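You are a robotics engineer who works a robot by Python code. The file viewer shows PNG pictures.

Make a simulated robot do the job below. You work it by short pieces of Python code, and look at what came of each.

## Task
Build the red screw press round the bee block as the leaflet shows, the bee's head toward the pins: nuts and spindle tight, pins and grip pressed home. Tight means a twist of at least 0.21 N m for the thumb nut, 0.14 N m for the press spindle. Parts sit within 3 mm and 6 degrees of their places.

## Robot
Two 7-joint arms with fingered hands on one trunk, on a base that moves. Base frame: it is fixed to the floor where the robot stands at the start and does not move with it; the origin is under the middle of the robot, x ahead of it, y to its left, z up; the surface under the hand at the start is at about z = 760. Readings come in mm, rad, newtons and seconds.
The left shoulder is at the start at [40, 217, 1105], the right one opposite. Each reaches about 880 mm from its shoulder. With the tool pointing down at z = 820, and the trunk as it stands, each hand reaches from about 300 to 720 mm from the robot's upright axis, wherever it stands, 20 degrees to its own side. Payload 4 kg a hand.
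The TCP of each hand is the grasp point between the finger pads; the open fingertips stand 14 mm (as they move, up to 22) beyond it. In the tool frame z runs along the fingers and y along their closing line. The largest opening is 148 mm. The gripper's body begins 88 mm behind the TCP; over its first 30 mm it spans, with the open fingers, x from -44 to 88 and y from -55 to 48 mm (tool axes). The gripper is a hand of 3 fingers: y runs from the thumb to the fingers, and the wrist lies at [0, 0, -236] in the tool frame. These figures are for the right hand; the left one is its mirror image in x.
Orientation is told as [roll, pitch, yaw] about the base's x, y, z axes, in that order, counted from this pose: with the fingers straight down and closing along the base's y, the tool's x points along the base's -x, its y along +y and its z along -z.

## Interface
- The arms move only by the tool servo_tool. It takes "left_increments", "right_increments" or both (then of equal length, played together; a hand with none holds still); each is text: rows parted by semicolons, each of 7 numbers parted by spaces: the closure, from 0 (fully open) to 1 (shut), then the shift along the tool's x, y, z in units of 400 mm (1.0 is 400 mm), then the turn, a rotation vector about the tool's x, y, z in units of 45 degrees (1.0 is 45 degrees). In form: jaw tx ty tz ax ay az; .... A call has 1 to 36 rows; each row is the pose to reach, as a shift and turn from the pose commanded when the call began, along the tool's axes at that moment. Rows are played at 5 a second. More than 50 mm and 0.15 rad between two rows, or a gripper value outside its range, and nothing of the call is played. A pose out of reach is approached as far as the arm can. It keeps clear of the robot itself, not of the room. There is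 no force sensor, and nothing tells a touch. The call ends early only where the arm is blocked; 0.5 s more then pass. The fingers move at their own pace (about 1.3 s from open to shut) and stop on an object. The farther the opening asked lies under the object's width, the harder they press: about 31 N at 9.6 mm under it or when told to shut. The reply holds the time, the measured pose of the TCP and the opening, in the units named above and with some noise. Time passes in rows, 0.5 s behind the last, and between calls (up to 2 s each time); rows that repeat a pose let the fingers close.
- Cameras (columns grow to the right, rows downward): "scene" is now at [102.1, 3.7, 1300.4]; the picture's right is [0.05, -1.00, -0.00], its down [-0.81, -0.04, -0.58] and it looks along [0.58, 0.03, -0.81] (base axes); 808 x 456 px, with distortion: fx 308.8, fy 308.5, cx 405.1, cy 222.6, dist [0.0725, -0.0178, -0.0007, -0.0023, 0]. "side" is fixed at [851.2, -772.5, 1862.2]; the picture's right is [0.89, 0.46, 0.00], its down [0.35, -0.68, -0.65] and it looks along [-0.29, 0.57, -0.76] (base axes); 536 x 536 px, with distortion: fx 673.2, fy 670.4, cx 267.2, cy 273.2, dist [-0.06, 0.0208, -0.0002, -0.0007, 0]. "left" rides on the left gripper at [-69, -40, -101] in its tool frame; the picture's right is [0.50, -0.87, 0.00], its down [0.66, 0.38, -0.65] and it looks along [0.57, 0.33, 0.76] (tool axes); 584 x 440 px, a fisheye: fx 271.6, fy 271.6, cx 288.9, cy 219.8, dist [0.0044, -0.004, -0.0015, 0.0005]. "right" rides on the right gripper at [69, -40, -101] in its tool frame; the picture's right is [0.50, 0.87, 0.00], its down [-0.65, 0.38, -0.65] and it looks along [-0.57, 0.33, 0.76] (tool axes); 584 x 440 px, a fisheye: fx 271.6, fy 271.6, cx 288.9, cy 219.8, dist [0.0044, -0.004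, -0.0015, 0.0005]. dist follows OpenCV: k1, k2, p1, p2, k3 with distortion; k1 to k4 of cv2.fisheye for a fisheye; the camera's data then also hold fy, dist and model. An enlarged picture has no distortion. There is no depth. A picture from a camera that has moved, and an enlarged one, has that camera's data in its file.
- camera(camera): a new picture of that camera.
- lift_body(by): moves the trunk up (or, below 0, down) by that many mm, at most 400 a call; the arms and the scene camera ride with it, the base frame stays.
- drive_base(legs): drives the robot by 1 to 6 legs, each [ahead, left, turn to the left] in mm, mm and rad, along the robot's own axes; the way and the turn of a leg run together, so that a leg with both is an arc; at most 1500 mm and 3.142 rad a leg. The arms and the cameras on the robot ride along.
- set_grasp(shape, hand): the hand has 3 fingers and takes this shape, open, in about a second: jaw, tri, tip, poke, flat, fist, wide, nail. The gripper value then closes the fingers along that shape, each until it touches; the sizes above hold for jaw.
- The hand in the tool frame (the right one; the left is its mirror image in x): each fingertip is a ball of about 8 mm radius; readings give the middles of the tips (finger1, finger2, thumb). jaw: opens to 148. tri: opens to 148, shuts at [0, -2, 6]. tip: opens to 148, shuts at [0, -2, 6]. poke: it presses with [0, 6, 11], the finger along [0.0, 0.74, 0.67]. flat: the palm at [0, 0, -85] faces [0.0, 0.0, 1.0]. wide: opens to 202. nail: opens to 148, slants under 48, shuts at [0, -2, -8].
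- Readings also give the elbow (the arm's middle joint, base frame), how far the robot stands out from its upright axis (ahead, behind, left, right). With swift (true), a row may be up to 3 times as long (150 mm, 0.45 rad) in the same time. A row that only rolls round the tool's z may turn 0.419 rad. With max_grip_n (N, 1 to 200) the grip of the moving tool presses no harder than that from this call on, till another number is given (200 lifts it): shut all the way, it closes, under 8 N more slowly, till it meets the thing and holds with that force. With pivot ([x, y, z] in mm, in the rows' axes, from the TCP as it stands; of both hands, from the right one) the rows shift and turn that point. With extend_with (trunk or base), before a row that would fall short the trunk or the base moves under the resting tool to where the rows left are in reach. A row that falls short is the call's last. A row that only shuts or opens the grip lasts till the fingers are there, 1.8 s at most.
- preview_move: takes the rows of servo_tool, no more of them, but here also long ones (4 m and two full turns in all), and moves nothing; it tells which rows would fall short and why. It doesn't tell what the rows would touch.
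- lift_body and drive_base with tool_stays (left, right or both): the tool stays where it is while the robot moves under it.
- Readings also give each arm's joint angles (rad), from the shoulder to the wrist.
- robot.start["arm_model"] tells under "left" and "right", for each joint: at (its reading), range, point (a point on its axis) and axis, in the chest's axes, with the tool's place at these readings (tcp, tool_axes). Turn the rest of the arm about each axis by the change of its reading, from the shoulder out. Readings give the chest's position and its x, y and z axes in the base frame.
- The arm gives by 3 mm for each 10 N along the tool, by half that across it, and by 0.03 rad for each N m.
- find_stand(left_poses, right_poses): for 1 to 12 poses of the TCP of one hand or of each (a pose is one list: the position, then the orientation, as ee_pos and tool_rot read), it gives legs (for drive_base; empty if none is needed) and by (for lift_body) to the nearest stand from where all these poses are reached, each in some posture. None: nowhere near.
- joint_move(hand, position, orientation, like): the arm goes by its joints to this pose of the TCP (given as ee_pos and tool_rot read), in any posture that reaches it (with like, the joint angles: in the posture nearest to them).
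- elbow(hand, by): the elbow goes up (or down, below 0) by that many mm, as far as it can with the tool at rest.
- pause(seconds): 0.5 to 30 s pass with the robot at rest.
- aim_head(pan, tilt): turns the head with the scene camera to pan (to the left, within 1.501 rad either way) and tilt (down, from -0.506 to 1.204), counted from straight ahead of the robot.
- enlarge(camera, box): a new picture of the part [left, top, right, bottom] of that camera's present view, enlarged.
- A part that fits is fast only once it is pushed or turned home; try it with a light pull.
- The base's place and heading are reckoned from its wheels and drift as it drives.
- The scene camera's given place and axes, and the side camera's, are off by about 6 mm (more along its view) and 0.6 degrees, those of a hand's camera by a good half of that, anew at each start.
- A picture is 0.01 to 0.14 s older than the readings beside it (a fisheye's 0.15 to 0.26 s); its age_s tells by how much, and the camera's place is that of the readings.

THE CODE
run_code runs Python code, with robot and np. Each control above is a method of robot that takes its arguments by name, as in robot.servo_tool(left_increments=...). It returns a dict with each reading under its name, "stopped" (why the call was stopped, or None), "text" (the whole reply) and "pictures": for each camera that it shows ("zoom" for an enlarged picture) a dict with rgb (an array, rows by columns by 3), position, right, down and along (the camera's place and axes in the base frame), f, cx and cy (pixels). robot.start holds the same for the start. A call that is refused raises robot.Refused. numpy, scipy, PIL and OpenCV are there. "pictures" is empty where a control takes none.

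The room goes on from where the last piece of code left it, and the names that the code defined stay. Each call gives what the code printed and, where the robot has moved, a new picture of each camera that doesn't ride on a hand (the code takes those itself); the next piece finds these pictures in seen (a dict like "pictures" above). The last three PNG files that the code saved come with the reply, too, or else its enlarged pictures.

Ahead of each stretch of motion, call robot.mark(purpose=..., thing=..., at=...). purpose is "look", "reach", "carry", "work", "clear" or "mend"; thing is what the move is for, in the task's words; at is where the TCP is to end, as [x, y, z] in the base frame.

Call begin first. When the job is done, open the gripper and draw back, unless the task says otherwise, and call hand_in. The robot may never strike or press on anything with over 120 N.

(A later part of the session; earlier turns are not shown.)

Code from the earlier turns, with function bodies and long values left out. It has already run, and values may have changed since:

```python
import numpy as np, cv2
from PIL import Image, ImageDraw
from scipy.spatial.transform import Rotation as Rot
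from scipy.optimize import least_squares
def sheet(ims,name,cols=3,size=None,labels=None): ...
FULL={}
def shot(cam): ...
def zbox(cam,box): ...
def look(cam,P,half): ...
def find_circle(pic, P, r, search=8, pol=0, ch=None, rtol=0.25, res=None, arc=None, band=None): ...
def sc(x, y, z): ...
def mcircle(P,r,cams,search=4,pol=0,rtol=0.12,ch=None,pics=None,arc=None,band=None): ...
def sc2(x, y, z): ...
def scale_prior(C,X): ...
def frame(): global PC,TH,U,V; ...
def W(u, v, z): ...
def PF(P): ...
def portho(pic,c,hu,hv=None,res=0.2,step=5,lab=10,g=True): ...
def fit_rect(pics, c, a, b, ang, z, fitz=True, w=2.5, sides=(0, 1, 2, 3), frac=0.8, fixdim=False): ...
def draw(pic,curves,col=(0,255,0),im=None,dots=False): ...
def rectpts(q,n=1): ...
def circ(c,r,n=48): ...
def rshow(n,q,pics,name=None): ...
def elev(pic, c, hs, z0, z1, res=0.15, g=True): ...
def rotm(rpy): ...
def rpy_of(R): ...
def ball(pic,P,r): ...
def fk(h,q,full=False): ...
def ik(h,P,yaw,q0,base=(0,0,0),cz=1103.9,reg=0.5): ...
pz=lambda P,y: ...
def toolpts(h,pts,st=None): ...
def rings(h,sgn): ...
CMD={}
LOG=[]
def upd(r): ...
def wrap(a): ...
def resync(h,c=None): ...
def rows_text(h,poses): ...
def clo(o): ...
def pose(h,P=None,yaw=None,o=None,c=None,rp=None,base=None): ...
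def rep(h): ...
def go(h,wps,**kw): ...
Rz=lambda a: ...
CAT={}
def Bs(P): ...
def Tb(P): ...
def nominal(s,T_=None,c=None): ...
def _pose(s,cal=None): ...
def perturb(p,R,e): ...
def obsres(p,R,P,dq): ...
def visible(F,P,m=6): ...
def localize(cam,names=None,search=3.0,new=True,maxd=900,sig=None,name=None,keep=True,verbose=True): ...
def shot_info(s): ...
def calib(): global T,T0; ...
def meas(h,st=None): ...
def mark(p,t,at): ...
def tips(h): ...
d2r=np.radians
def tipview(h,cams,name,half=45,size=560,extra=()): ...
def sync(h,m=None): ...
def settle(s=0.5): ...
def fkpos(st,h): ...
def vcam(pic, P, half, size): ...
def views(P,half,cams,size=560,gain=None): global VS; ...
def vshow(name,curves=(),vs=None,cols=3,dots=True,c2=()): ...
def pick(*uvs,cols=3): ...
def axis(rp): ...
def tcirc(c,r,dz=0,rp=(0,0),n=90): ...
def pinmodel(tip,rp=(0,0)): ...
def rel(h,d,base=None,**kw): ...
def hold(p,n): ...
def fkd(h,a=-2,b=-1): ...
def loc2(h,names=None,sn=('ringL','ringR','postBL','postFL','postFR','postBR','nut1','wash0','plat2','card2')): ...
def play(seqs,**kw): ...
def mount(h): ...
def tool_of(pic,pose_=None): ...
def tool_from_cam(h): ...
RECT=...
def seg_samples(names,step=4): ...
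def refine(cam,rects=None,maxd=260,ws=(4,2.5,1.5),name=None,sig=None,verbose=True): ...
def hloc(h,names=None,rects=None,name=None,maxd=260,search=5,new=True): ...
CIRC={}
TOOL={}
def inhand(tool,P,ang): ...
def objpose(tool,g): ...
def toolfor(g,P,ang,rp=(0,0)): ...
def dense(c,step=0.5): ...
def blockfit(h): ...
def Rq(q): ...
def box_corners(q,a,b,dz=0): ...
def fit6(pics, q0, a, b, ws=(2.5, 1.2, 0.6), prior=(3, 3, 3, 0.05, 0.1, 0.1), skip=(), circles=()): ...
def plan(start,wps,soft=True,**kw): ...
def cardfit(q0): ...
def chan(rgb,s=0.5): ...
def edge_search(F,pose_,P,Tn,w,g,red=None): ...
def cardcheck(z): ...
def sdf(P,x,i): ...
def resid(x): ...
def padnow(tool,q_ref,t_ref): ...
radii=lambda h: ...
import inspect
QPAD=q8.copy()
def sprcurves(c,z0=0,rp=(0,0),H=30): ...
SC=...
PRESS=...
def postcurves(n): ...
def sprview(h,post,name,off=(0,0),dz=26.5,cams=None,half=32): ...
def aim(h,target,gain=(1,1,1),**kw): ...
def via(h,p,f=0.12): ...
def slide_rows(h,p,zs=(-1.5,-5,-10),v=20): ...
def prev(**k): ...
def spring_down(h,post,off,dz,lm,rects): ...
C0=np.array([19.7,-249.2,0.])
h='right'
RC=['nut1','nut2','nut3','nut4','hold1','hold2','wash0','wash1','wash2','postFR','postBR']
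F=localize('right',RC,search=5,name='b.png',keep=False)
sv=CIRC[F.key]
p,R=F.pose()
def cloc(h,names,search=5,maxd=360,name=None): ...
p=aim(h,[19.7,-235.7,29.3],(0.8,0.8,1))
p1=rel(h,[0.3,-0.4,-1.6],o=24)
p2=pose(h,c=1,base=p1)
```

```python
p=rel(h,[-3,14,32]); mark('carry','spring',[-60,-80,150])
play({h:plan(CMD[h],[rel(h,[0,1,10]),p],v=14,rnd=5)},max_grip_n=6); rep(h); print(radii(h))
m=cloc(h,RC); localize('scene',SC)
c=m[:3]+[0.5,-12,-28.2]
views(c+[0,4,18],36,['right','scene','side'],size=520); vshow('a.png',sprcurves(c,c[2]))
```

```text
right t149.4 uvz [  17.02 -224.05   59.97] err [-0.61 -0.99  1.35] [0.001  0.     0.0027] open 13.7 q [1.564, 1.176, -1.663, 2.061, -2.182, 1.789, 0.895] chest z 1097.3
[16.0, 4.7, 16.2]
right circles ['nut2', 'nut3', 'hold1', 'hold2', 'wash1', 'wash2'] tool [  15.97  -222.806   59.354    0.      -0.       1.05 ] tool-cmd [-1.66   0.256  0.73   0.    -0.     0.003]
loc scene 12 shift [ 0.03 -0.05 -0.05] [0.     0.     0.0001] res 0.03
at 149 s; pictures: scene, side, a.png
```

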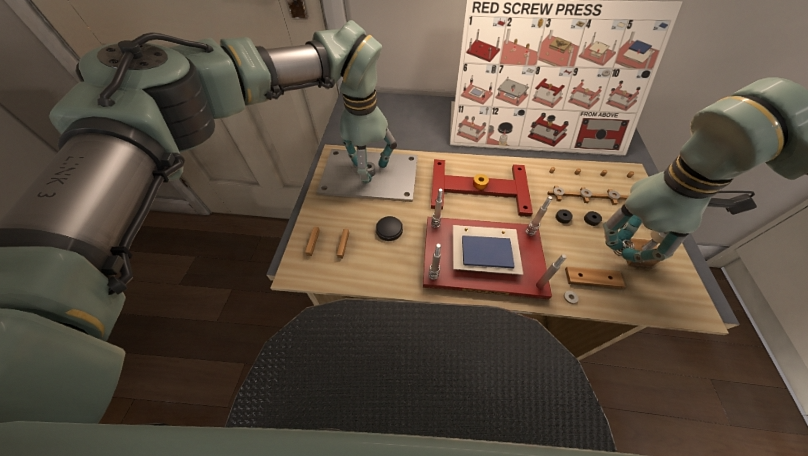

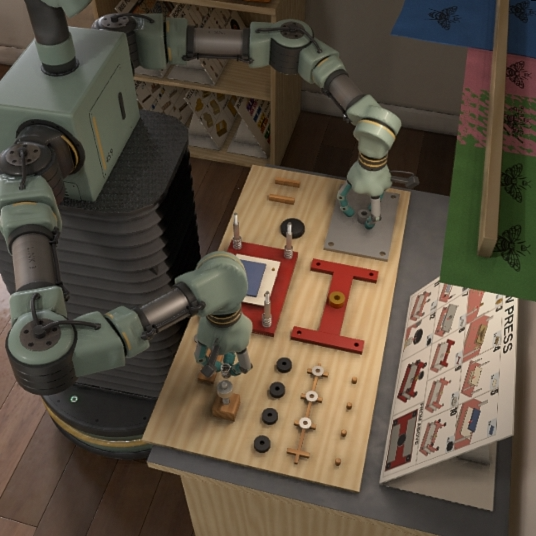

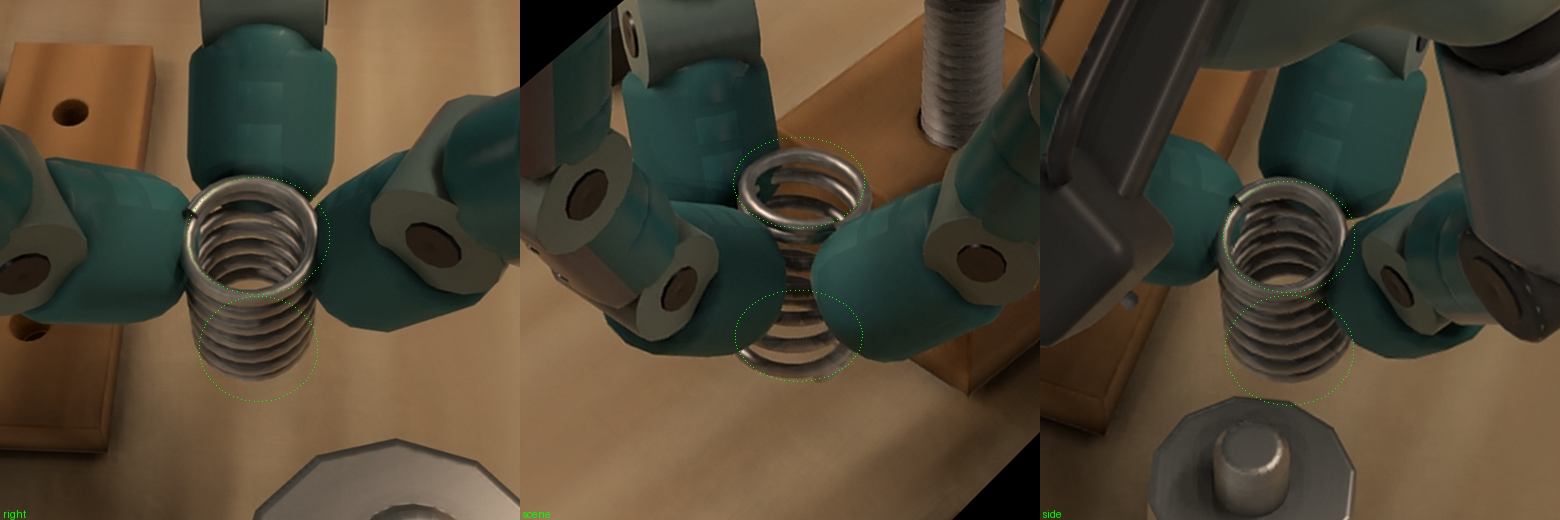

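```python
offC=(Rz(d2r(20))@[-0.5,-10.3,0])[:2]; print(offC)
CMD['right'][:3]+=[-0.6,0.4,0.8]
tg=[-57-offC[0],-92-offC[1]]
sr=plan(CMD[h],[pose(h,[-5,-195,160],d2r(66)),pose(h,[tg[0],tg[1],166],d2r(80)),pose(h,[tg[0],tg[1],153],d2r(80))])
prev(right=sr); mark('carry','spring',sr[-1])
play({h:sr},max_grip_n=6); rep(h); print(radii(h))
LFR=[n for n in PRESS if n!='postFR']
cloc(h,LFR); localize('scene',[n for n in SC if n!='postFR'])
sprview('right','postFR','a.png',off=offC,dz=28.2)
```

```text
[ 3.053  -9.8498]
rows {'right': 10} ok
right t151.8 uvz [-58.51 -82.6  154.77] err [ 1.54 -0.45  1.77] [ 0.002  -0.004   0.0006] open 13.6 q [1.73, 0.878, -1.508, 2.389, -2.021, 1.981, 1.087] chest z 1097.7
[16.9, 4.2, 15.6]
right circles ['postBL', 'postBR', 'postFL', 'brass', 'yoke1', 'wash0'] tool [-60.122 -80.497 153.094   0.002  -0.004   1.397] tool-cmd [-0.069  1.653  0.094  0.002 -0.004  0.001]
loc scene 9 shift [-0.   -0.04  0.01] [ 0.     -0.      0.0002] res 0.02
at 152 s; pictures: scene, side, a.png
```

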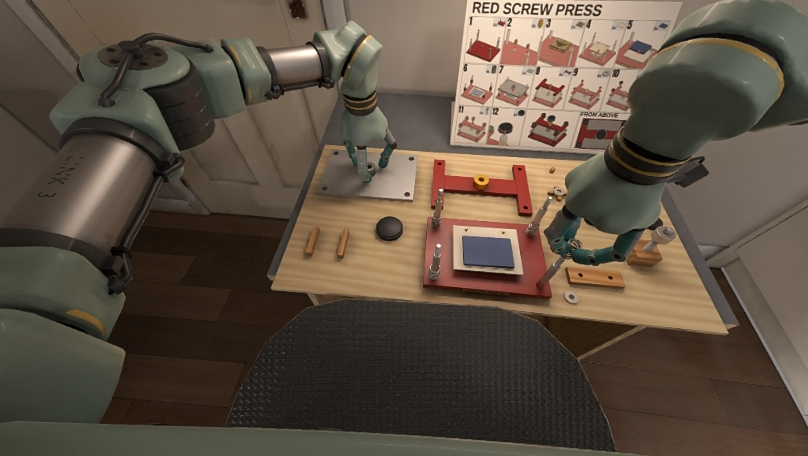

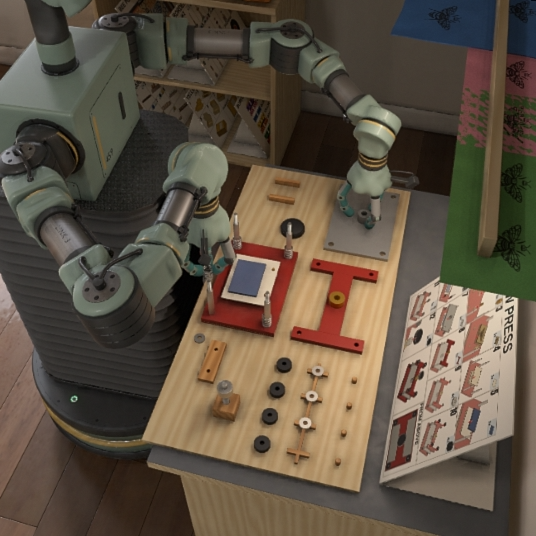

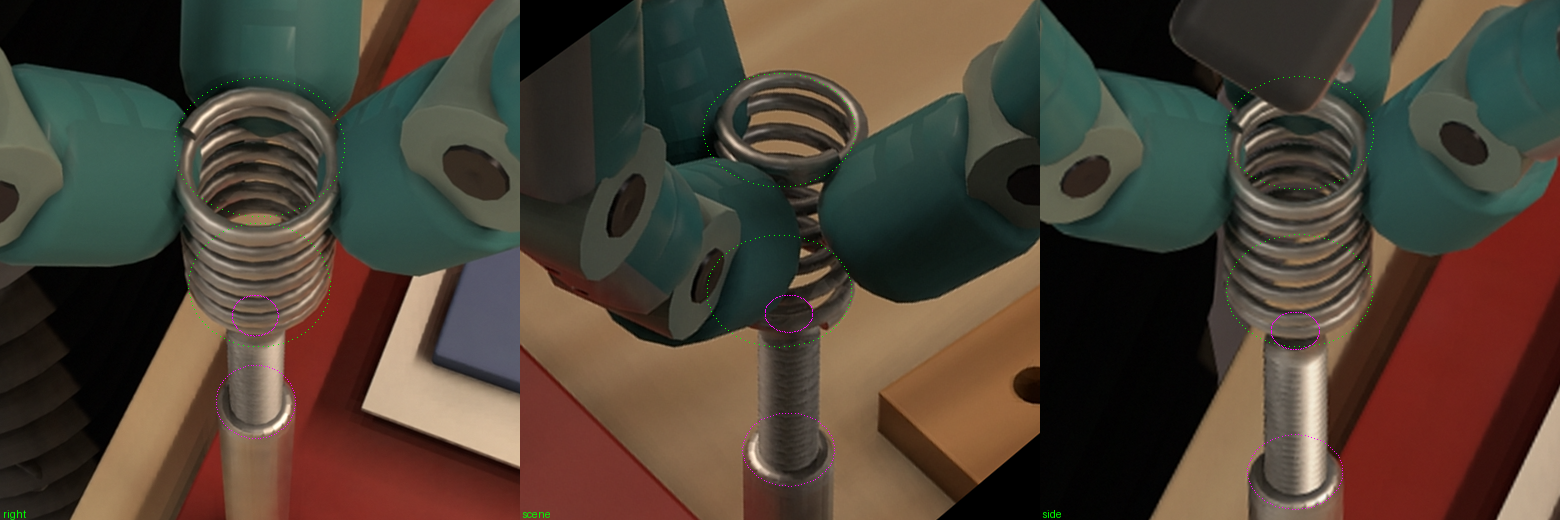

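```python
offB=np.array([2.7,-8.9])
p=aim(h,[-57-offB[0],-92-offB[1],95.5+28.4],(0.85,0.85,1)); mark('carry','spring',[-60,-82,45])
play({h:plan(CMD[h],[via(h,p),p],v=14,rnd=3)},max_grip_n=6); rep(h); print(radii(h))
cloc(h,LFR); localize('scene',[n for n in SC if n!='postFR'])
sprview('right','postFR','a.png',off=offB,dz=28.2)
```

```text
right t153.2 uvz [-59.91 -85.97 125.27] err [-0.22 -1.6   1.47] [ 0.002  -0.004   0.0006] open 13.6 q [1.667, 0.892, -1.543, 2.409, -2.089, 1.939, 1.108] chest z 1098.0
[16.9, 4.2, 15.6]
right circles ['postBL', 'postBR', 'postFL', 'brass', 'yoke1', 'yoke3', 'wash0'] tool [-61.127 -84.141 125.362   0.002  -0.004   1.397] tool-cmd [-1.433  0.222  1.556  0.002 -0.004  0.   ]
loc scene 9 shift [-0.05 -0.01 -0.  ] [ 0.     -0.      0.0002] res 0.04
at 153 s; pictures: scene, side, a.png
```

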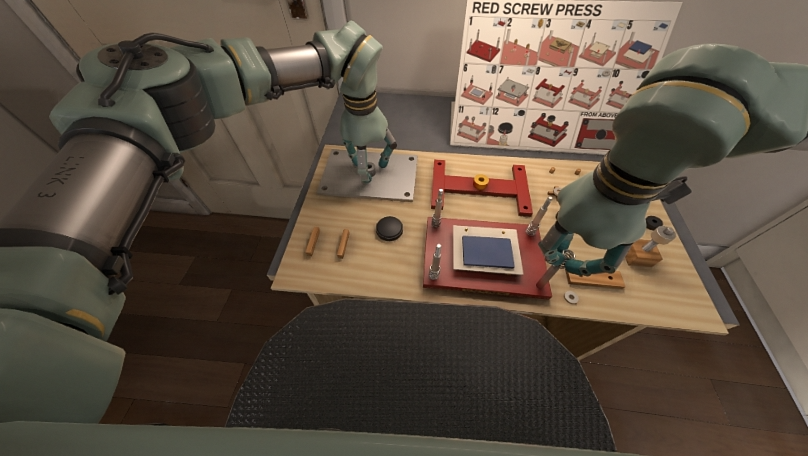

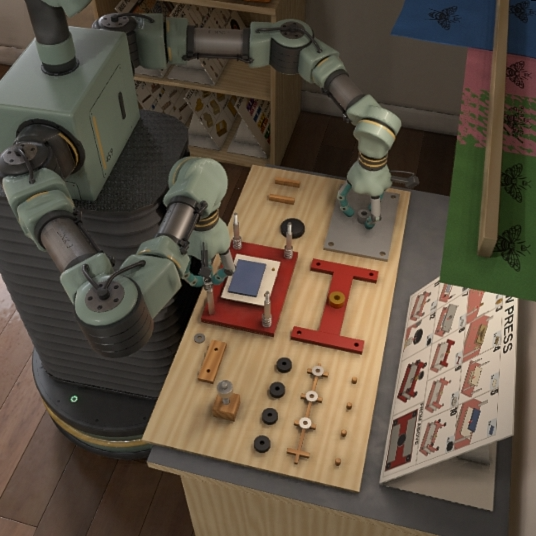

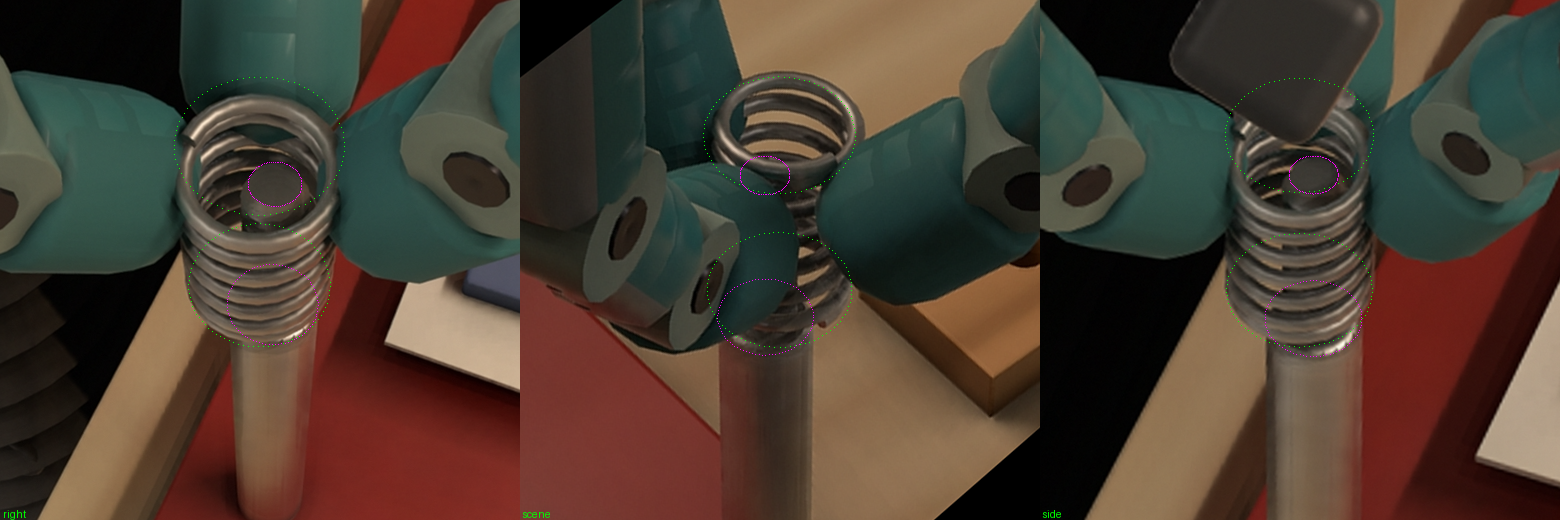

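```python
pa=aim(h,[-57-offB[0],-92-offB[1]+0.2,124],(0.85,0.85,1))
rows=[pa,rel(h,[0,0,-4],base=pa),rel(h,[-0.1,0.3,-9],base=pa),rel(h,[-0.3,0.8,-17],base=pa)]
pe=rel(h,[-0.5,1.5,-124+45.2],base=pa); rows+=plan(rows[-1],[pe],v=18,acc=0.5)
mark('carry','spring',pe)
play({h:rows},max_grip_n=6); rep(h); print(radii(h))
cloc(h,LFR); localize('scene',[n for n in SC if n!='postFR'])
views([-57,-92,30],36,[h,'scene','side'],size=520); vshow('a.png',sprcurves([-57,-92],16))
```

```text
right t155.6 uvz [-60.97 -83.46  43.57] err [-1.99 -1.65 -0.07] [ 0.002  -0.004   0.0006] open 13.6 q [1.478, 0.881, -1.648, 2.403, -2.3, 1.829, 1.173] chest z 1098.0
[16.9, 4.2, 15.6]
right circles ['yoke1', 'yoke4', 'wash0'] tool [-61.202 -81.517  44.245   0.002  -0.004   1.397] tool-cmd [-2.221  0.291  0.601  0.002 -0.004  0.   ]
loc scene 8 shift [ 0.02 -0.03  0.08] [0.     0.     0.0001] res 0.03
at 156 s; pictures: scene, side, a.png
```

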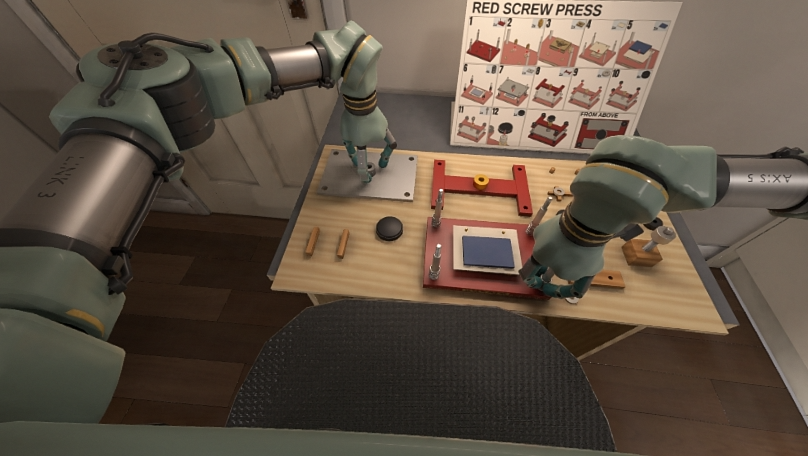

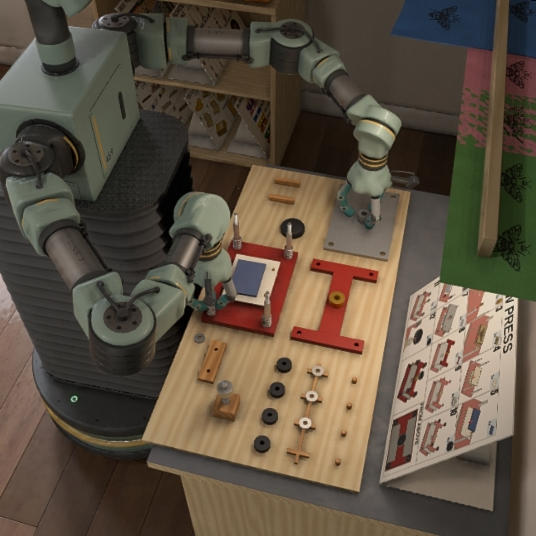

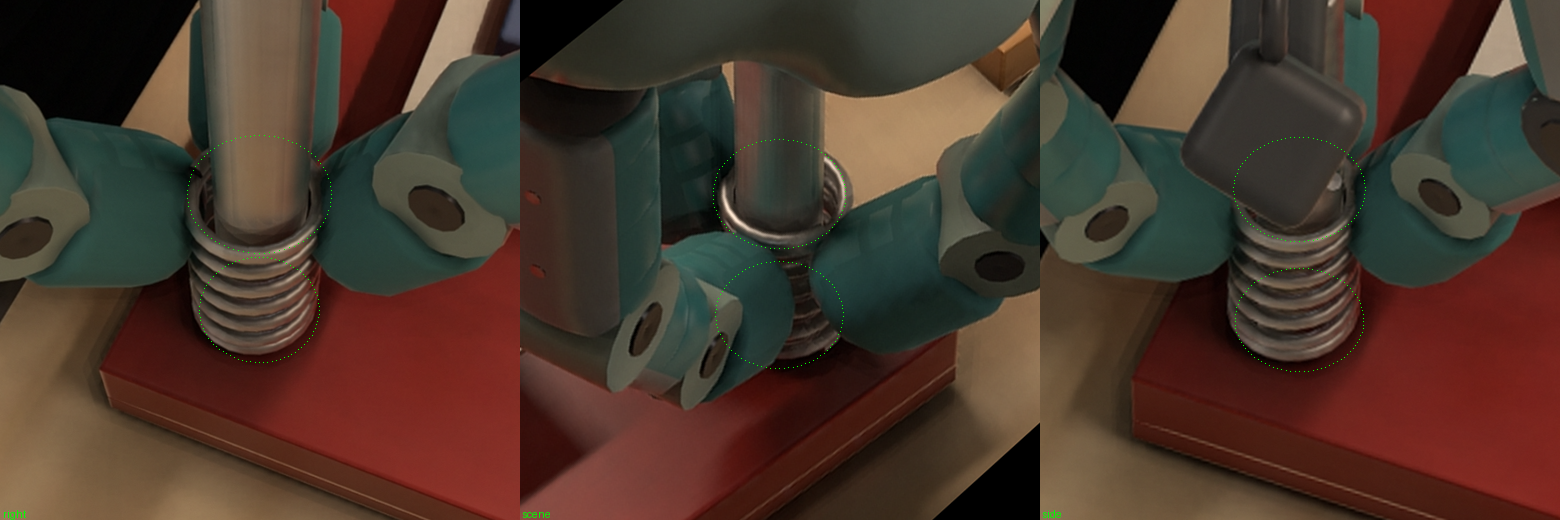

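```python
h='right'
o1=pose(h,o=30); sr=[o1]+plan(o1,[rel(h,[1,0,112],base=o1),pose(h,[110,-35,158],d2r(135),o=48),pose(h,[179.9,-1.4,95],d2r(150),o=48),pose(h,[179.9,-1.4,31],d2r(150),o=48)],rnd=22)
pl=aim('left',[195,250,24.2],(0.7,0.7,1),o=34); pl2=pose('left',c=1,base=pl)
sl=[CMD['left'].copy()]*(len(sr)-7)+plan(CMD['left'],[pl],v=5)[-4:]; sl=sl+[pl2]*max(1,len(sr)-len(sl))
prev(right=sr,left=sl); mark('reach','platen',pl)
play({'right':sr,'left':sl},max_grip_n=32); rep('right'); rep('left'); print(radii('left'))
mr=cloc('right',['brass','yoke1','yoke2','yoke3','yoke4','postBL','postBR','nut1','wash1','plat2','plat3'])
ml=cloc('left',['boss','plat1','plat2','plat3','plat4','yoke2','yoke4','postBL'],name='c.png')
localize('scene',SC)
views([195,250,20],40,['left','scene','side'],size=520); vshow('a.png',[tcirc([195,250,28],14)])
ims=[]
for c in ([57,92],[57,-92],[-57,92],[-57,-92]):
    for v in views([c[0],c[1],30],30,['scene'],size=390): ims.append(draw(v,sprcurves(c,16),dots=True))
sheet(ims,'b.png',4)
```

```text
rows {'right': 18, 'left': 18} ok
right t161.1 uvz [179.71  -1.28  31.07] err [-0.19  0.12  0.07] [ 0.001  -0.002  -0.0051] open 48.6 q [1.578, 0.403, -1.784, 1.323, -2.005, 1.634, -0.574] chest z 1097.7
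left t161.1 uvz [195.59 250.22  24.67] err [ 0.14 -0.37 -0.13] [-0.003   0.004  -0.0027] open 30.9 q [1.541, 0.307, -1.749, 1.133, -2.018, 1.658, -0.77] chest z 1097.7
[17.8, 18.8, 19.6]
right circles ['yoke1', 'yoke2', 'yoke3', 'nut1', 'wash1', 'plat2', 'plat3'] tool [177.948  -2.12   30.509   0.002  -0.003   2.616] tool-cmd [-1.952 -0.72  -0.491  0.002 -0.003 -0.002]
left circles ['boss', 'plat3', 'plat4', 'yoke2'] tool [194.515 251.19   23.106  -0.003   0.003   0.52 ] tool-cmd [-0.942  0.601 -1.696 -0.003  0.003 -0.004]
loc scene 12 shift [-0.22 -0.15  0.42] [0.0004 0.0002 0.0006] res 0.24
at 161 s; pictures: scene, side, c.png, a.png, b.png
```

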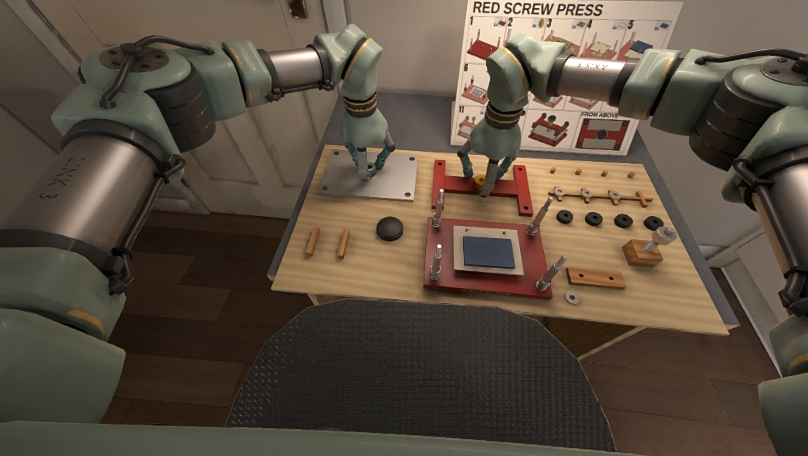

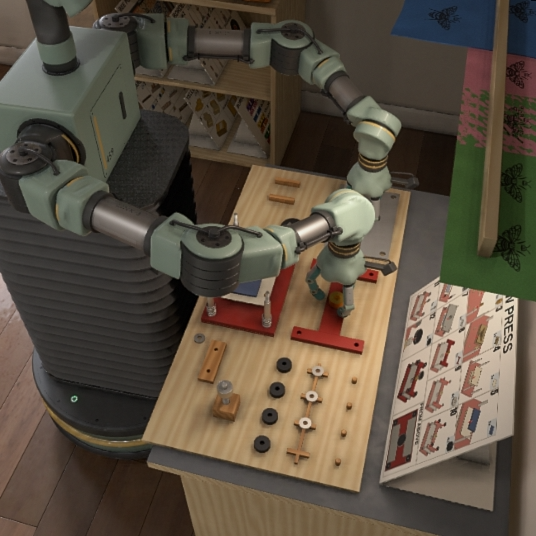

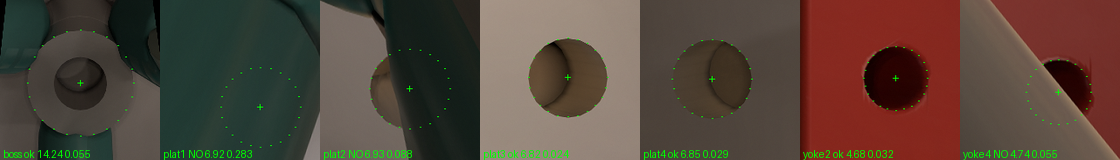

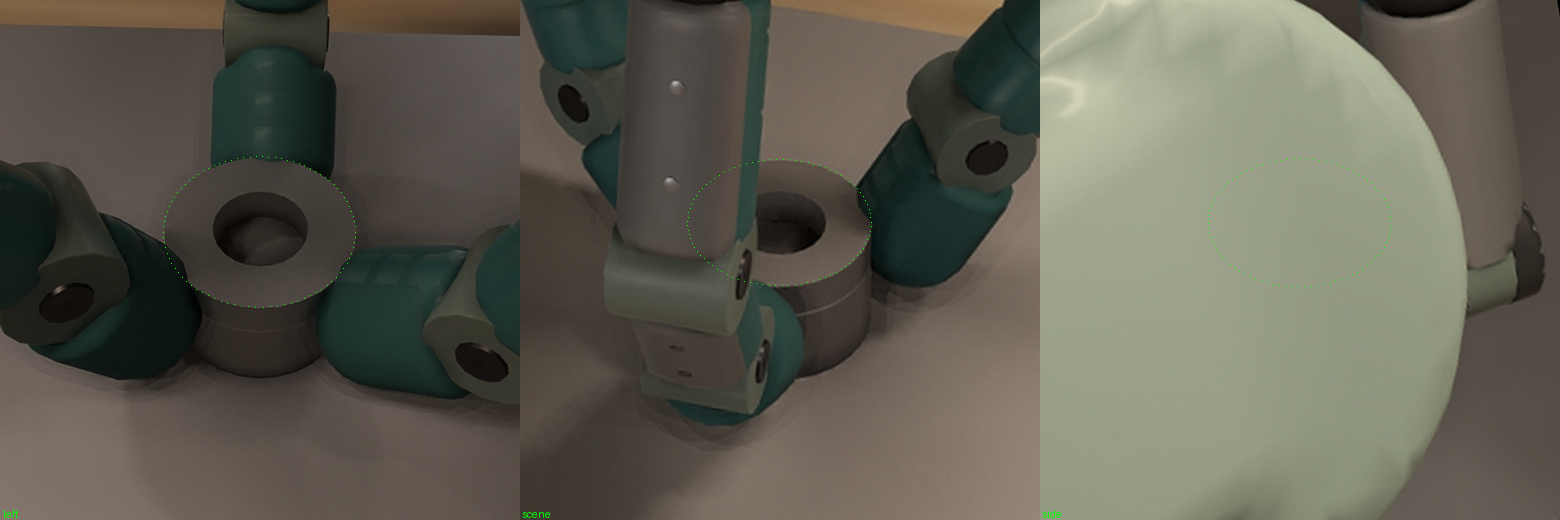

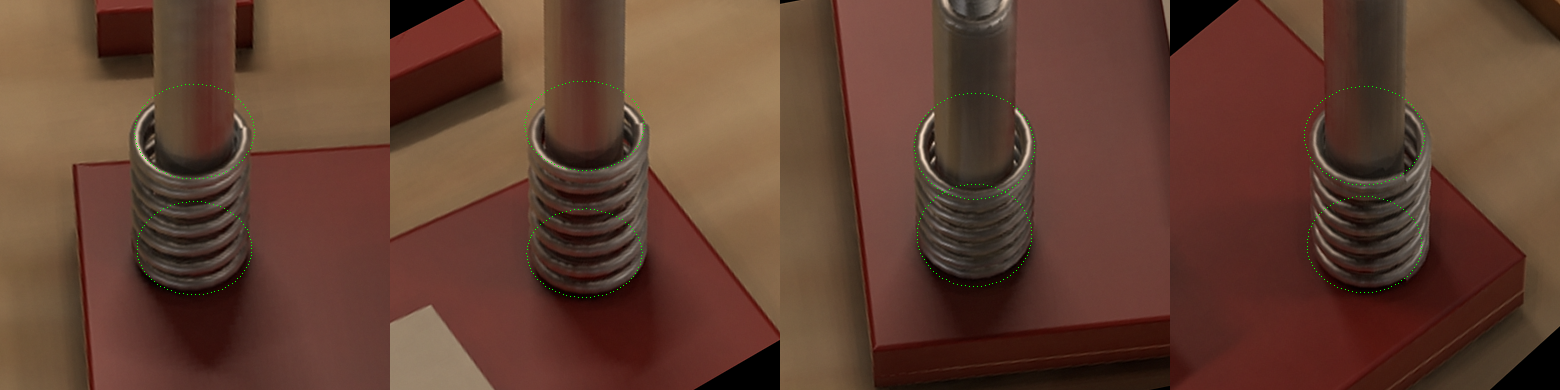

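```python
PL={n:CAT.pop(n) for n in ['boss','plat1','plat2','plat3','plat4']}; RECT.pop('platen')
SC=['postBL','postFL','postFR','postBR','pinL','pinR','brass','yoke1','yoke2','yoke3','yoke4','nut1','nut2','nut3','wash0','wash1','hold1','hold2']
localize('scene',SC)
vs=views([-8,-2,37.5],75,['scene','side'],size=750)
q9=fit6(vs[:1],QPAD,87.7,59.6,ws=(2,1,0.5),prior=np.array([3,3,0.1,0.1,0.003,0.003]))
vshow('a.png',[dense(rectpts(RECT['card'])),dense(rectpts([q9[0],q9[1],q9[3],87.7,59.6,q9[2]]))],cols=2)
# leaflet once more
F=shot('scene'); z=zbox('scene',[470,0,690,150]) if True else None
Image.fromarray(z.rgb).save('b.png'); print(z.rgb.shape)
```

```text
loc scene 15 shift [-0.03  0.1  -0.01] [-0.0001 -0.      0.0001] res 0.03 
fit6 [-7.87 -1.12 37.66] [-88.51  -0.05   0.14] sd [0.08 0.07 0.1 ] [0.13 0.15 0.12] n 135 140
(455, 808, 3)
at 161 s; pictures: a.png, b.png
```

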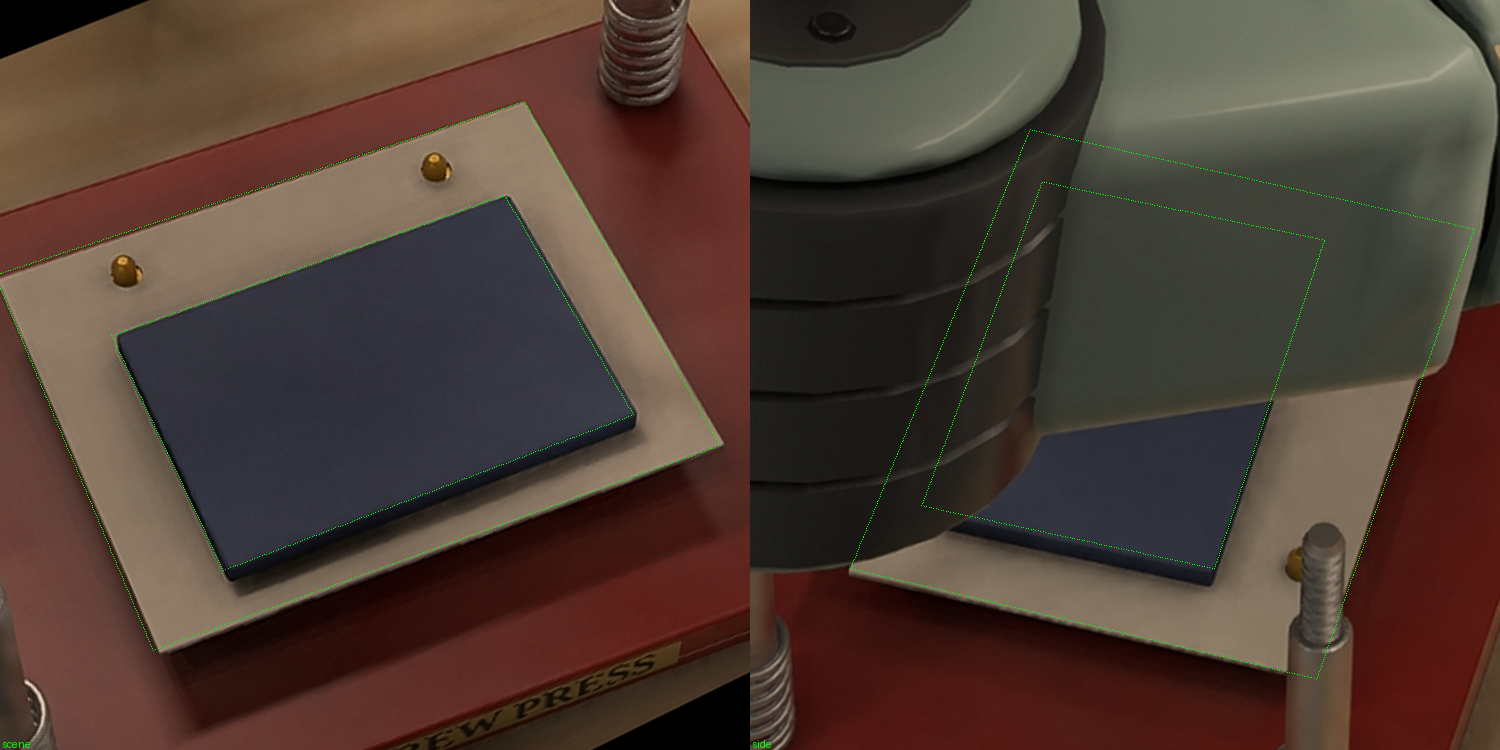

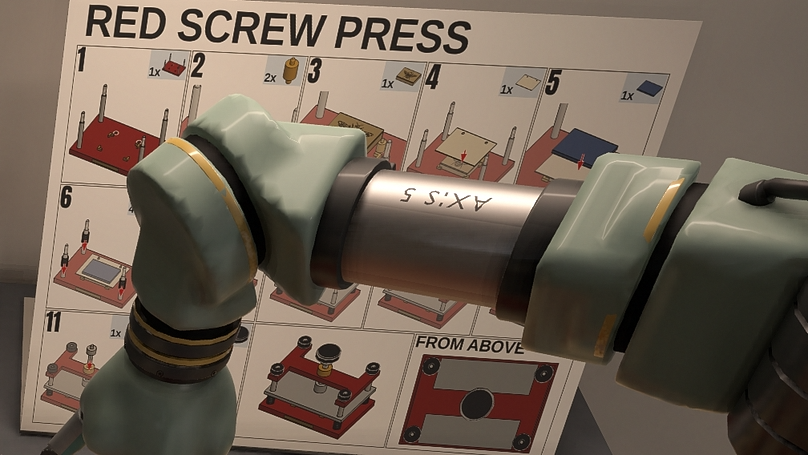

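```python
src='''
def Rp(q): return Rot.from_rotvec([q[4],q[5],0]).as_matrix()@Rz(q[3])
def partfit(q0,circles,cams,search=4,prior=(5,5,5,0.05,0.03,0.03),name=None,verbose=True,rt=0.045,rm=0.08):
    # circles: (label, local point, radius, polarity); q=[x,y,z,yaw,rot about u,rot about v]
    q0=np.array(q0,float); obs=[]; ims=[]; labs=[]
    for cam in cams:
        for lab,pl,r,pol in circles:
            P=q0[:3]+Rp(q0)@np.array(pl,float)
            if not visible(FULL[cam],P): continue
            try: pic=look(cam,P,r+search+3); o=find_circle(pic,P,r,search=search,pol=pol,rtol=0.03,res=max((r+search+2)/90,0.06))
            except Exception as ex: continue
            good=o['rms']<rm and abs(o['r']/r-1)<rt
            ims.append(o['im']); labs.append('%s %s %s %.2f %.3f'%(cam[:2],lab,'ok' if good else 'NO',o['r'],o['rms']))
            if good: p,d=pic.ray(o['uv']); obs.append((cam[:2]+':'+lab,np.array(pl,float),p,d))
    if name and ims: sheet(ims,name,8,190,labs)
    pr=np.array(prior,float); q=q0; e=np.zeros(1)
    def er(q): return np.array([(lambda v:v-d*(v@d))(q[:3]+Rp(q)@pl-p) for _,pl,p,d in obs])
    while obs:
        o=least_squares(lambda q:np.concatenate([er(q).ravel()/0.1,(q-q0)/pr]),q0,loss='soft_l1',f_scale=2); q=o.x; e=np.linalg.norm(er(q),axis=1)
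        if e.max()<0.6: break
        obs.pop(int(e.argmax()))
    if verbose: print('part',q[:3].round(2),'deg',np.degrees(q[3:]).round(2),{o[0]:round(float(x),2) for o,x in zip(obs,e)})
    return q
def carried(q,t0,t1):
    D=rotm(t1[3:6])@rotm(t0[3:6]).T; P=t1[:3]+D@(q[:3]-t0[:3]); R=D@Rp(q)
    z=R[:,2]; rv=np.cross([0,0,1.],z); yaw=Rot.from_matrix(Rot.from_rotvec(rv).as_matrix().T@R).as_rotvec()[2]
    return np.r_[P,q[3]+wrap(yaw-q[3]),rv[:2]]
HOLES=dict(BL=(57,92),BR=(57,-92),FL=(-57,92),FR=(-57,-92))
PLATEN=[(k,(a,b,8),6.7,0) for k,(a,b) in HOLES.items()]+[('boss',(0,0,28),14,0),('bore',(0,0,28),7,1)]
YOKE=[(k,(a,b,12),4.55,1) for k,(a,b) in HOLES.items()]+[('bore',(0,0,28),6.45,1),('brass',(0,0,28),16,0)]
'''
open('/workdir/runs/start0/tk11.py','w').write(src); exec(compile(src,'/workdir/runs/start0/tk11.py','exec'))
h='left'; t0=TOOL[h].copy()
qp0=partfit([195,250,0,0,0,0],PLATEN,['left','scene'],prior=(5,5,0.1,0.05,0.001,0.001))
p=rel(h,[-6,0,22]); mark('carry','platen',[0,0,150])
play({h:plan(CMD[h],[rel(h,[0,0,8]),p],v=10,rnd=4)},max_grip_n=32); rep(h); print(radii(h))
t1=cloc(h,['yoke1','yoke2','yoke3','yoke4','postBL','postFL','postBR']); localize('scene',SC)
qe=carried(qp0,t0,t1); print('expected',qe[:3].round(2),np.degrees(qe[3:]).round(2))
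qp1=partfit(qe,PLATEN,['left','scene','right'],name='a.png')
```

```text
part [195.02 249.8   -0.03] deg [ 0.   -0.01 -0.02] {'le:BL': 0.21, 'le:BR': 0.12, 'le:FR': 0.23, 'le:boss': 0.21, 'le:bore': 0.24, 'sc:BL': 0.11, 'sc:BR': 0.15, 'sc:FL': 0.22, 'sc:FR': 0.26, 'sc:bore': 0.2}
left t162.9 uvz [188.82 250.68  49.07] err [-0.64  0.09  2.27] [-0.002   0.004  -0.0007] open 30.8 q [1.587, 0.33, -1.747, 1.196, -2.009, 1.691, -0.75] chest z 1097.7
[16.6, 18.6, 19.0]
left circles ['yoke2', 'yoke4'] tool [187.67  252.425  49.537   0.004   0.017   0.528] tool-cmd [-1.787  1.835  2.735  0.004  0.017  0.005]
loc scene 15 shift [ 0.03  0.01 -0.05] [-0.     -0.0001  0.0001] res 0.03 
expected [187.83 251.01  26.4 ] [ 0.48 -0.1   0.86]
part [188.28 250.22  26.06] deg [ 0.48 -0.05  0.88] {'le:bore': 0.0}
at 163 s; pictures: scene, side, a.png
```

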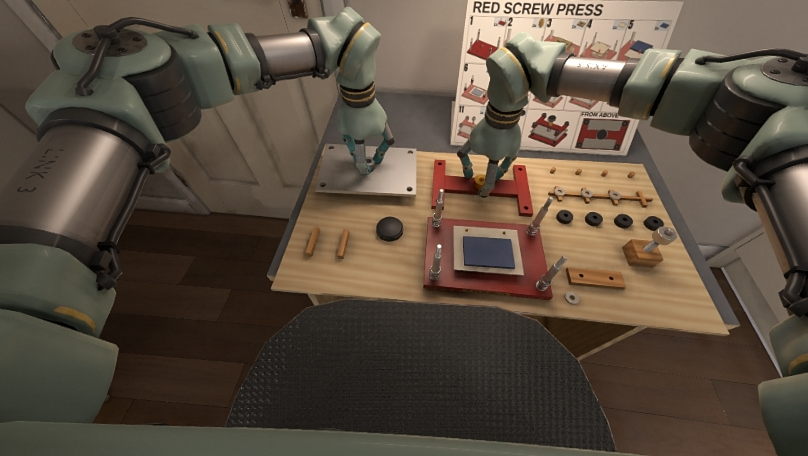

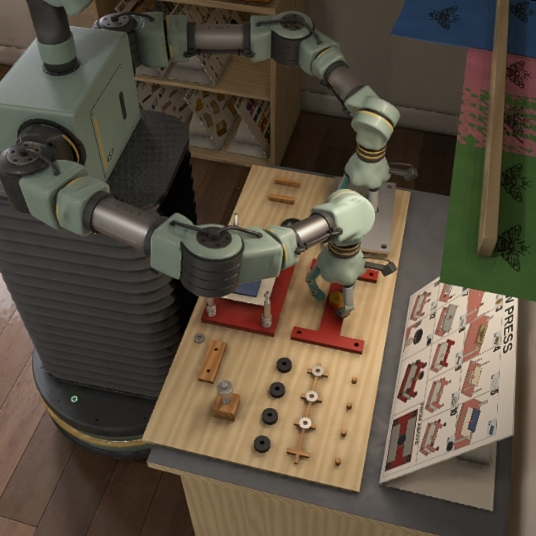

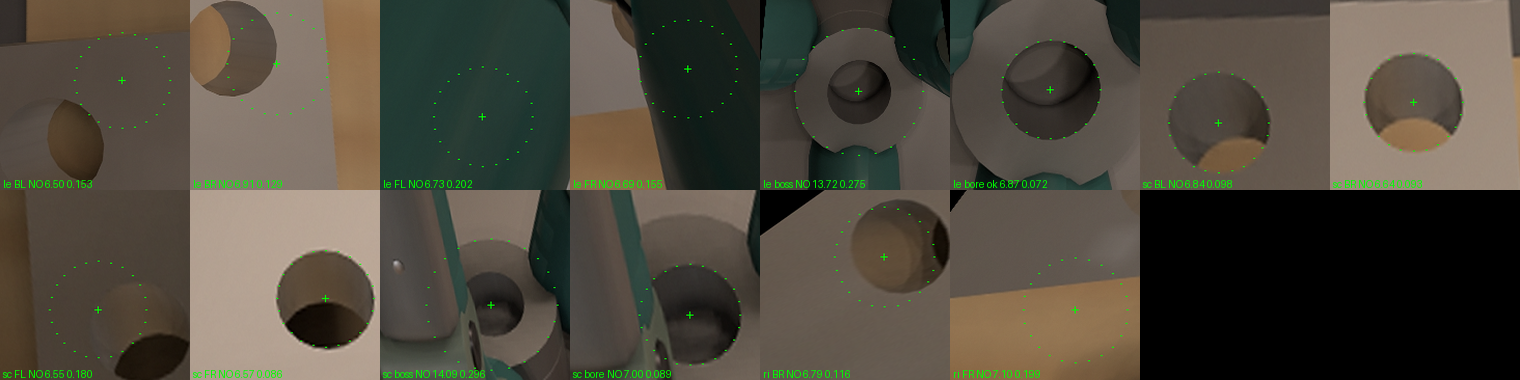

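```python
q=partfit(qe,PLATEN[:4],['scene'],search=10,name='b.png',rm=0.12,prior=(10,10,10,0.1,0.1,0.1))
q=partfit(q,PLATEN,['scene','left','right'],search=5,name='b.png',rm=0.12,prior=(10,10,10,0.1,0.1,0.1))
def platcurves(q):
    R=Rp(q); f=lambda P:q[:3]+np.asarray(P,float)@R.T
    return [f(dense([[71,106,8],[71,-106,8],[-71,-106,8],[-71,106,8],[71,106,8]])),f(circ([0,0,28],14,90))]+[f(circ([a,b,8],6.7)) for a,b in HOLES.values()]
views(q[:3]+[0,0,20],130,['scene','side'],size=750); vshow('a.png',platcurves(q),cols=2)
views(q[:3]+[0,0,22],36,['left','scene','right'],size=520); vshow('c.png',platcurves(q))
```

```text
part [188.55 249.67  22.5 ] deg [ 4.02  2.36 -0.45] {'sc:BR': 0.0, 'sc:FL': 0.0, 'sc:FR': 0.0}
part [188.36 249.72  22.57] deg [ 4.04  2.37 -0.38] {'sc:BL': 0.07, 'sc:BR': 0.15, 'sc:FL': 0.18, 'sc:FR': 0.04, 'sc:bore': 0.12, 'le:BR': 0.41}
at 163 s; pictures: b.png, a.png, c.png
```

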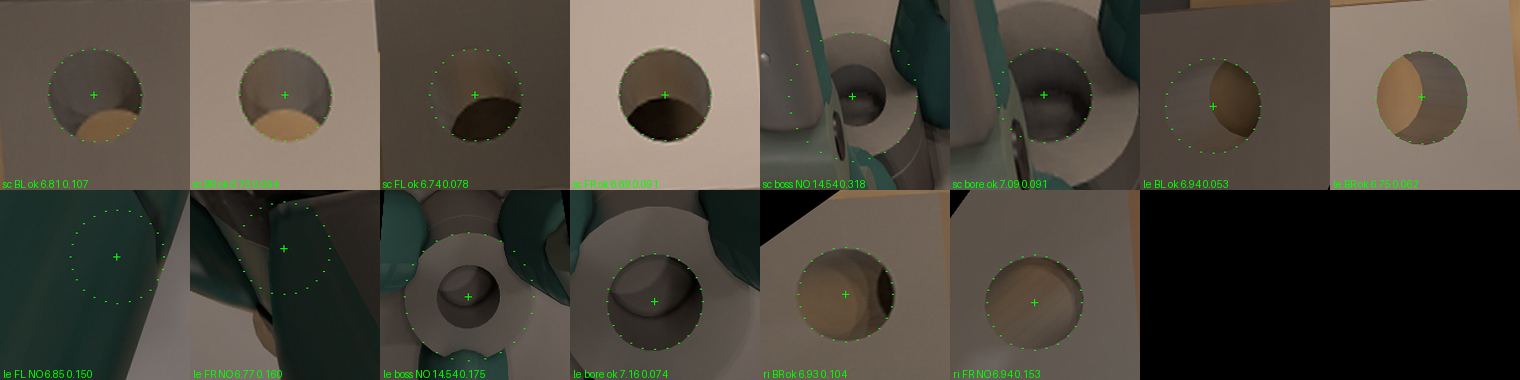

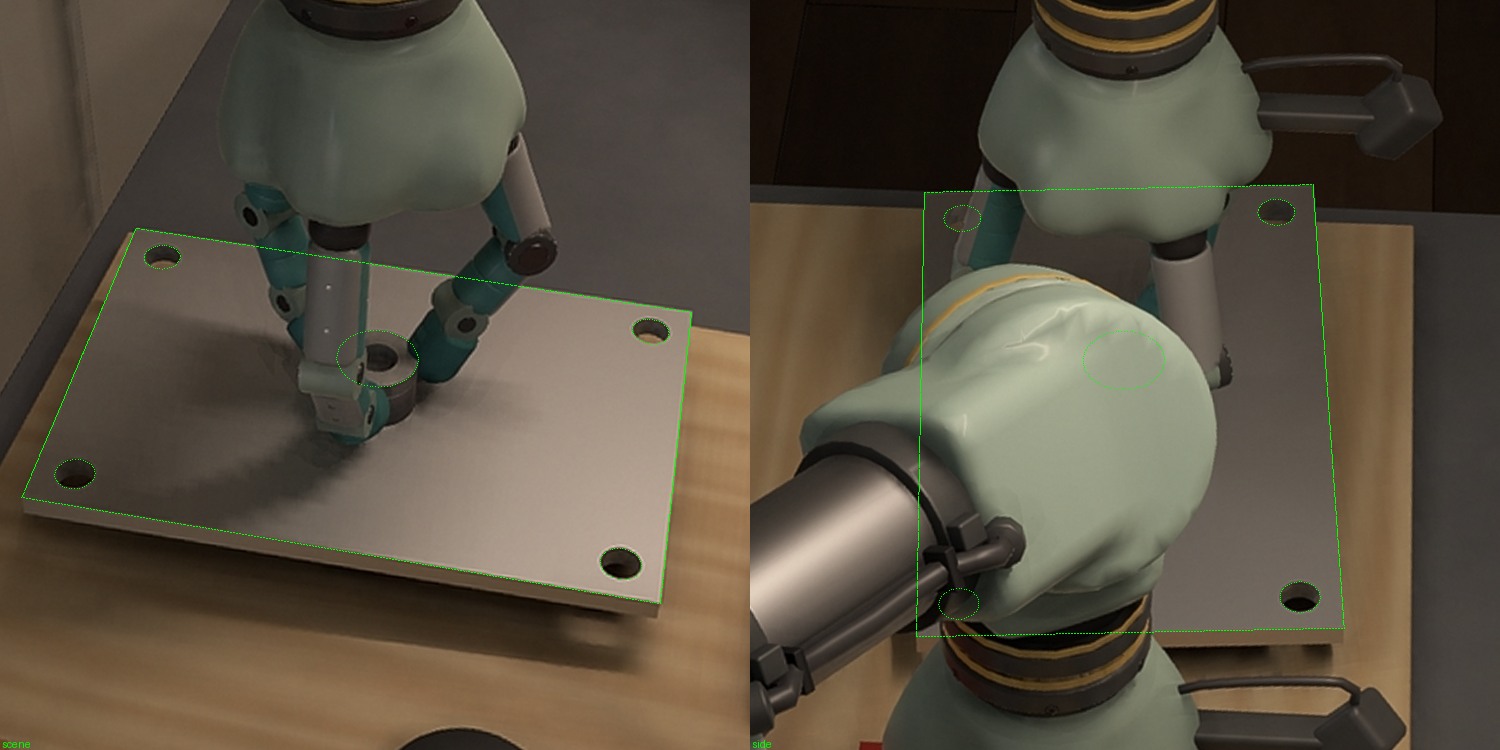

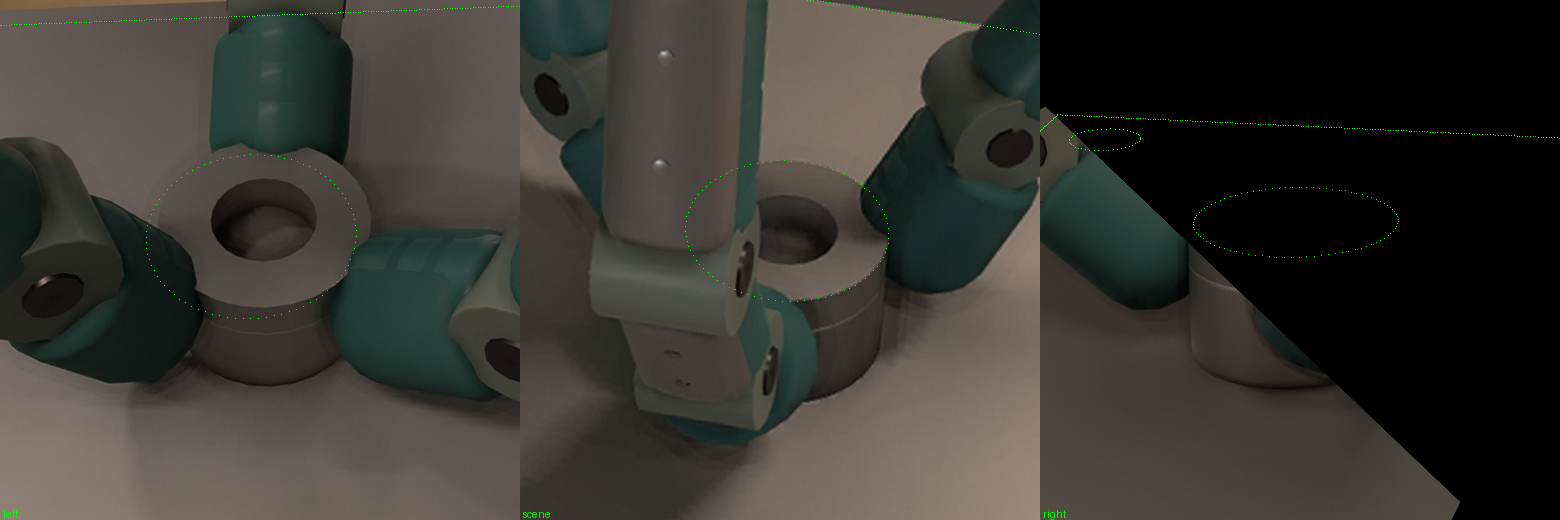

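```python
src='''
def locpart(h,q,circles,extra=(),search=5):
    # the hand camera's pose from a part whose pose is known (and from fixed marks)
    nm=[]
    for lab,pl,r,pol in circles: CAT['_'+lab]=dict(P=q[:3]+Rp(q)@np.array(pl,float),r=r,pol=pol); nm.append('_'+lab)
    try: m=cloc(h,nm+list(extra),search=search)
    finally:
        for n in nm: CAT.pop(n)
    return m
def relpose(q,t):
    R=rotm(t[3:6]); L=Rz(t[5]).T@R; d=Rz(t[5])@L@R.T@(q[:3]-t[:3]); return np.r_[q[:3]-t[:3],np.degrees([q[3]-t[5],q[4]-t[3],q[5]-t[4]])]
'''
open('/workdir/runs/start0/tk12.py','w').write(src); exec(compile(src,'/workdir/runs/start0/tk12.py','exec'))
qa=q.copy(); ta=locpart('left',qa,PLATEN[:4]+PLATEN[5:],['yoke2','yoke4']); print('before',(qp0[:3]-t0[:3]).round(2),'now',(qa[:3]-ta[:3]).round(2), fkd('left'))
settle(1.0); print(radii('left'))
localize('scene',SC)
qb=partfit(qa,PLATEN[:4]+PLATEN[5:],['scene'],search=5,rm=0.12,prior=(10,10,10,0.1,0.1,0.1))
tb=locpart('left',qb,PLATEN[:4]+PLATEN[5:],['yoke2','yoke4']); print('now',(qb[:3]-tb[:3]).round(2))
views(qb[:3]+[0,0,22],36,['left','scene'],size=600); vshow('c.png',platcurves(qb))
```

```text
left circles ['_BL', '_BR', '_bore', 'yoke2'] tool [188.003 250.977  47.208  -0.003   0.007   0.522] tool-cmd [-1.454  0.388  0.406 -0.003  0.007 -0.001]
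before [  0.5   -1.39 -23.14] now [  0.36  -1.26 -24.63] [-6.37 -1.02 24.68]
[16.6, 18.6, 19.0]
loc scene 15 shift [-0.02  0.11 -0.04] [-0.     -0.0001  0.0001] res 0.03 
part [188.7  249.65  22.07] deg [ 2.9   2.2  -0.47] {'sc:BL': 0.03, 'sc:BR': 0.06, 'sc:FL': 0.07, 'sc:FR': 0.03, 'sc:bore': 0.14}
left circles ['_BL', '_BR', '_bore', 'yoke2'] tool [188.126 250.767  46.656  -0.002   0.005   0.52 ] tool-cmd [-1.331  0.177 -0.146 -0.002  0.005 -0.004]
now [  0.57  -1.12 -24.58]
at 164 s; pictures: scene, side, c.png
```

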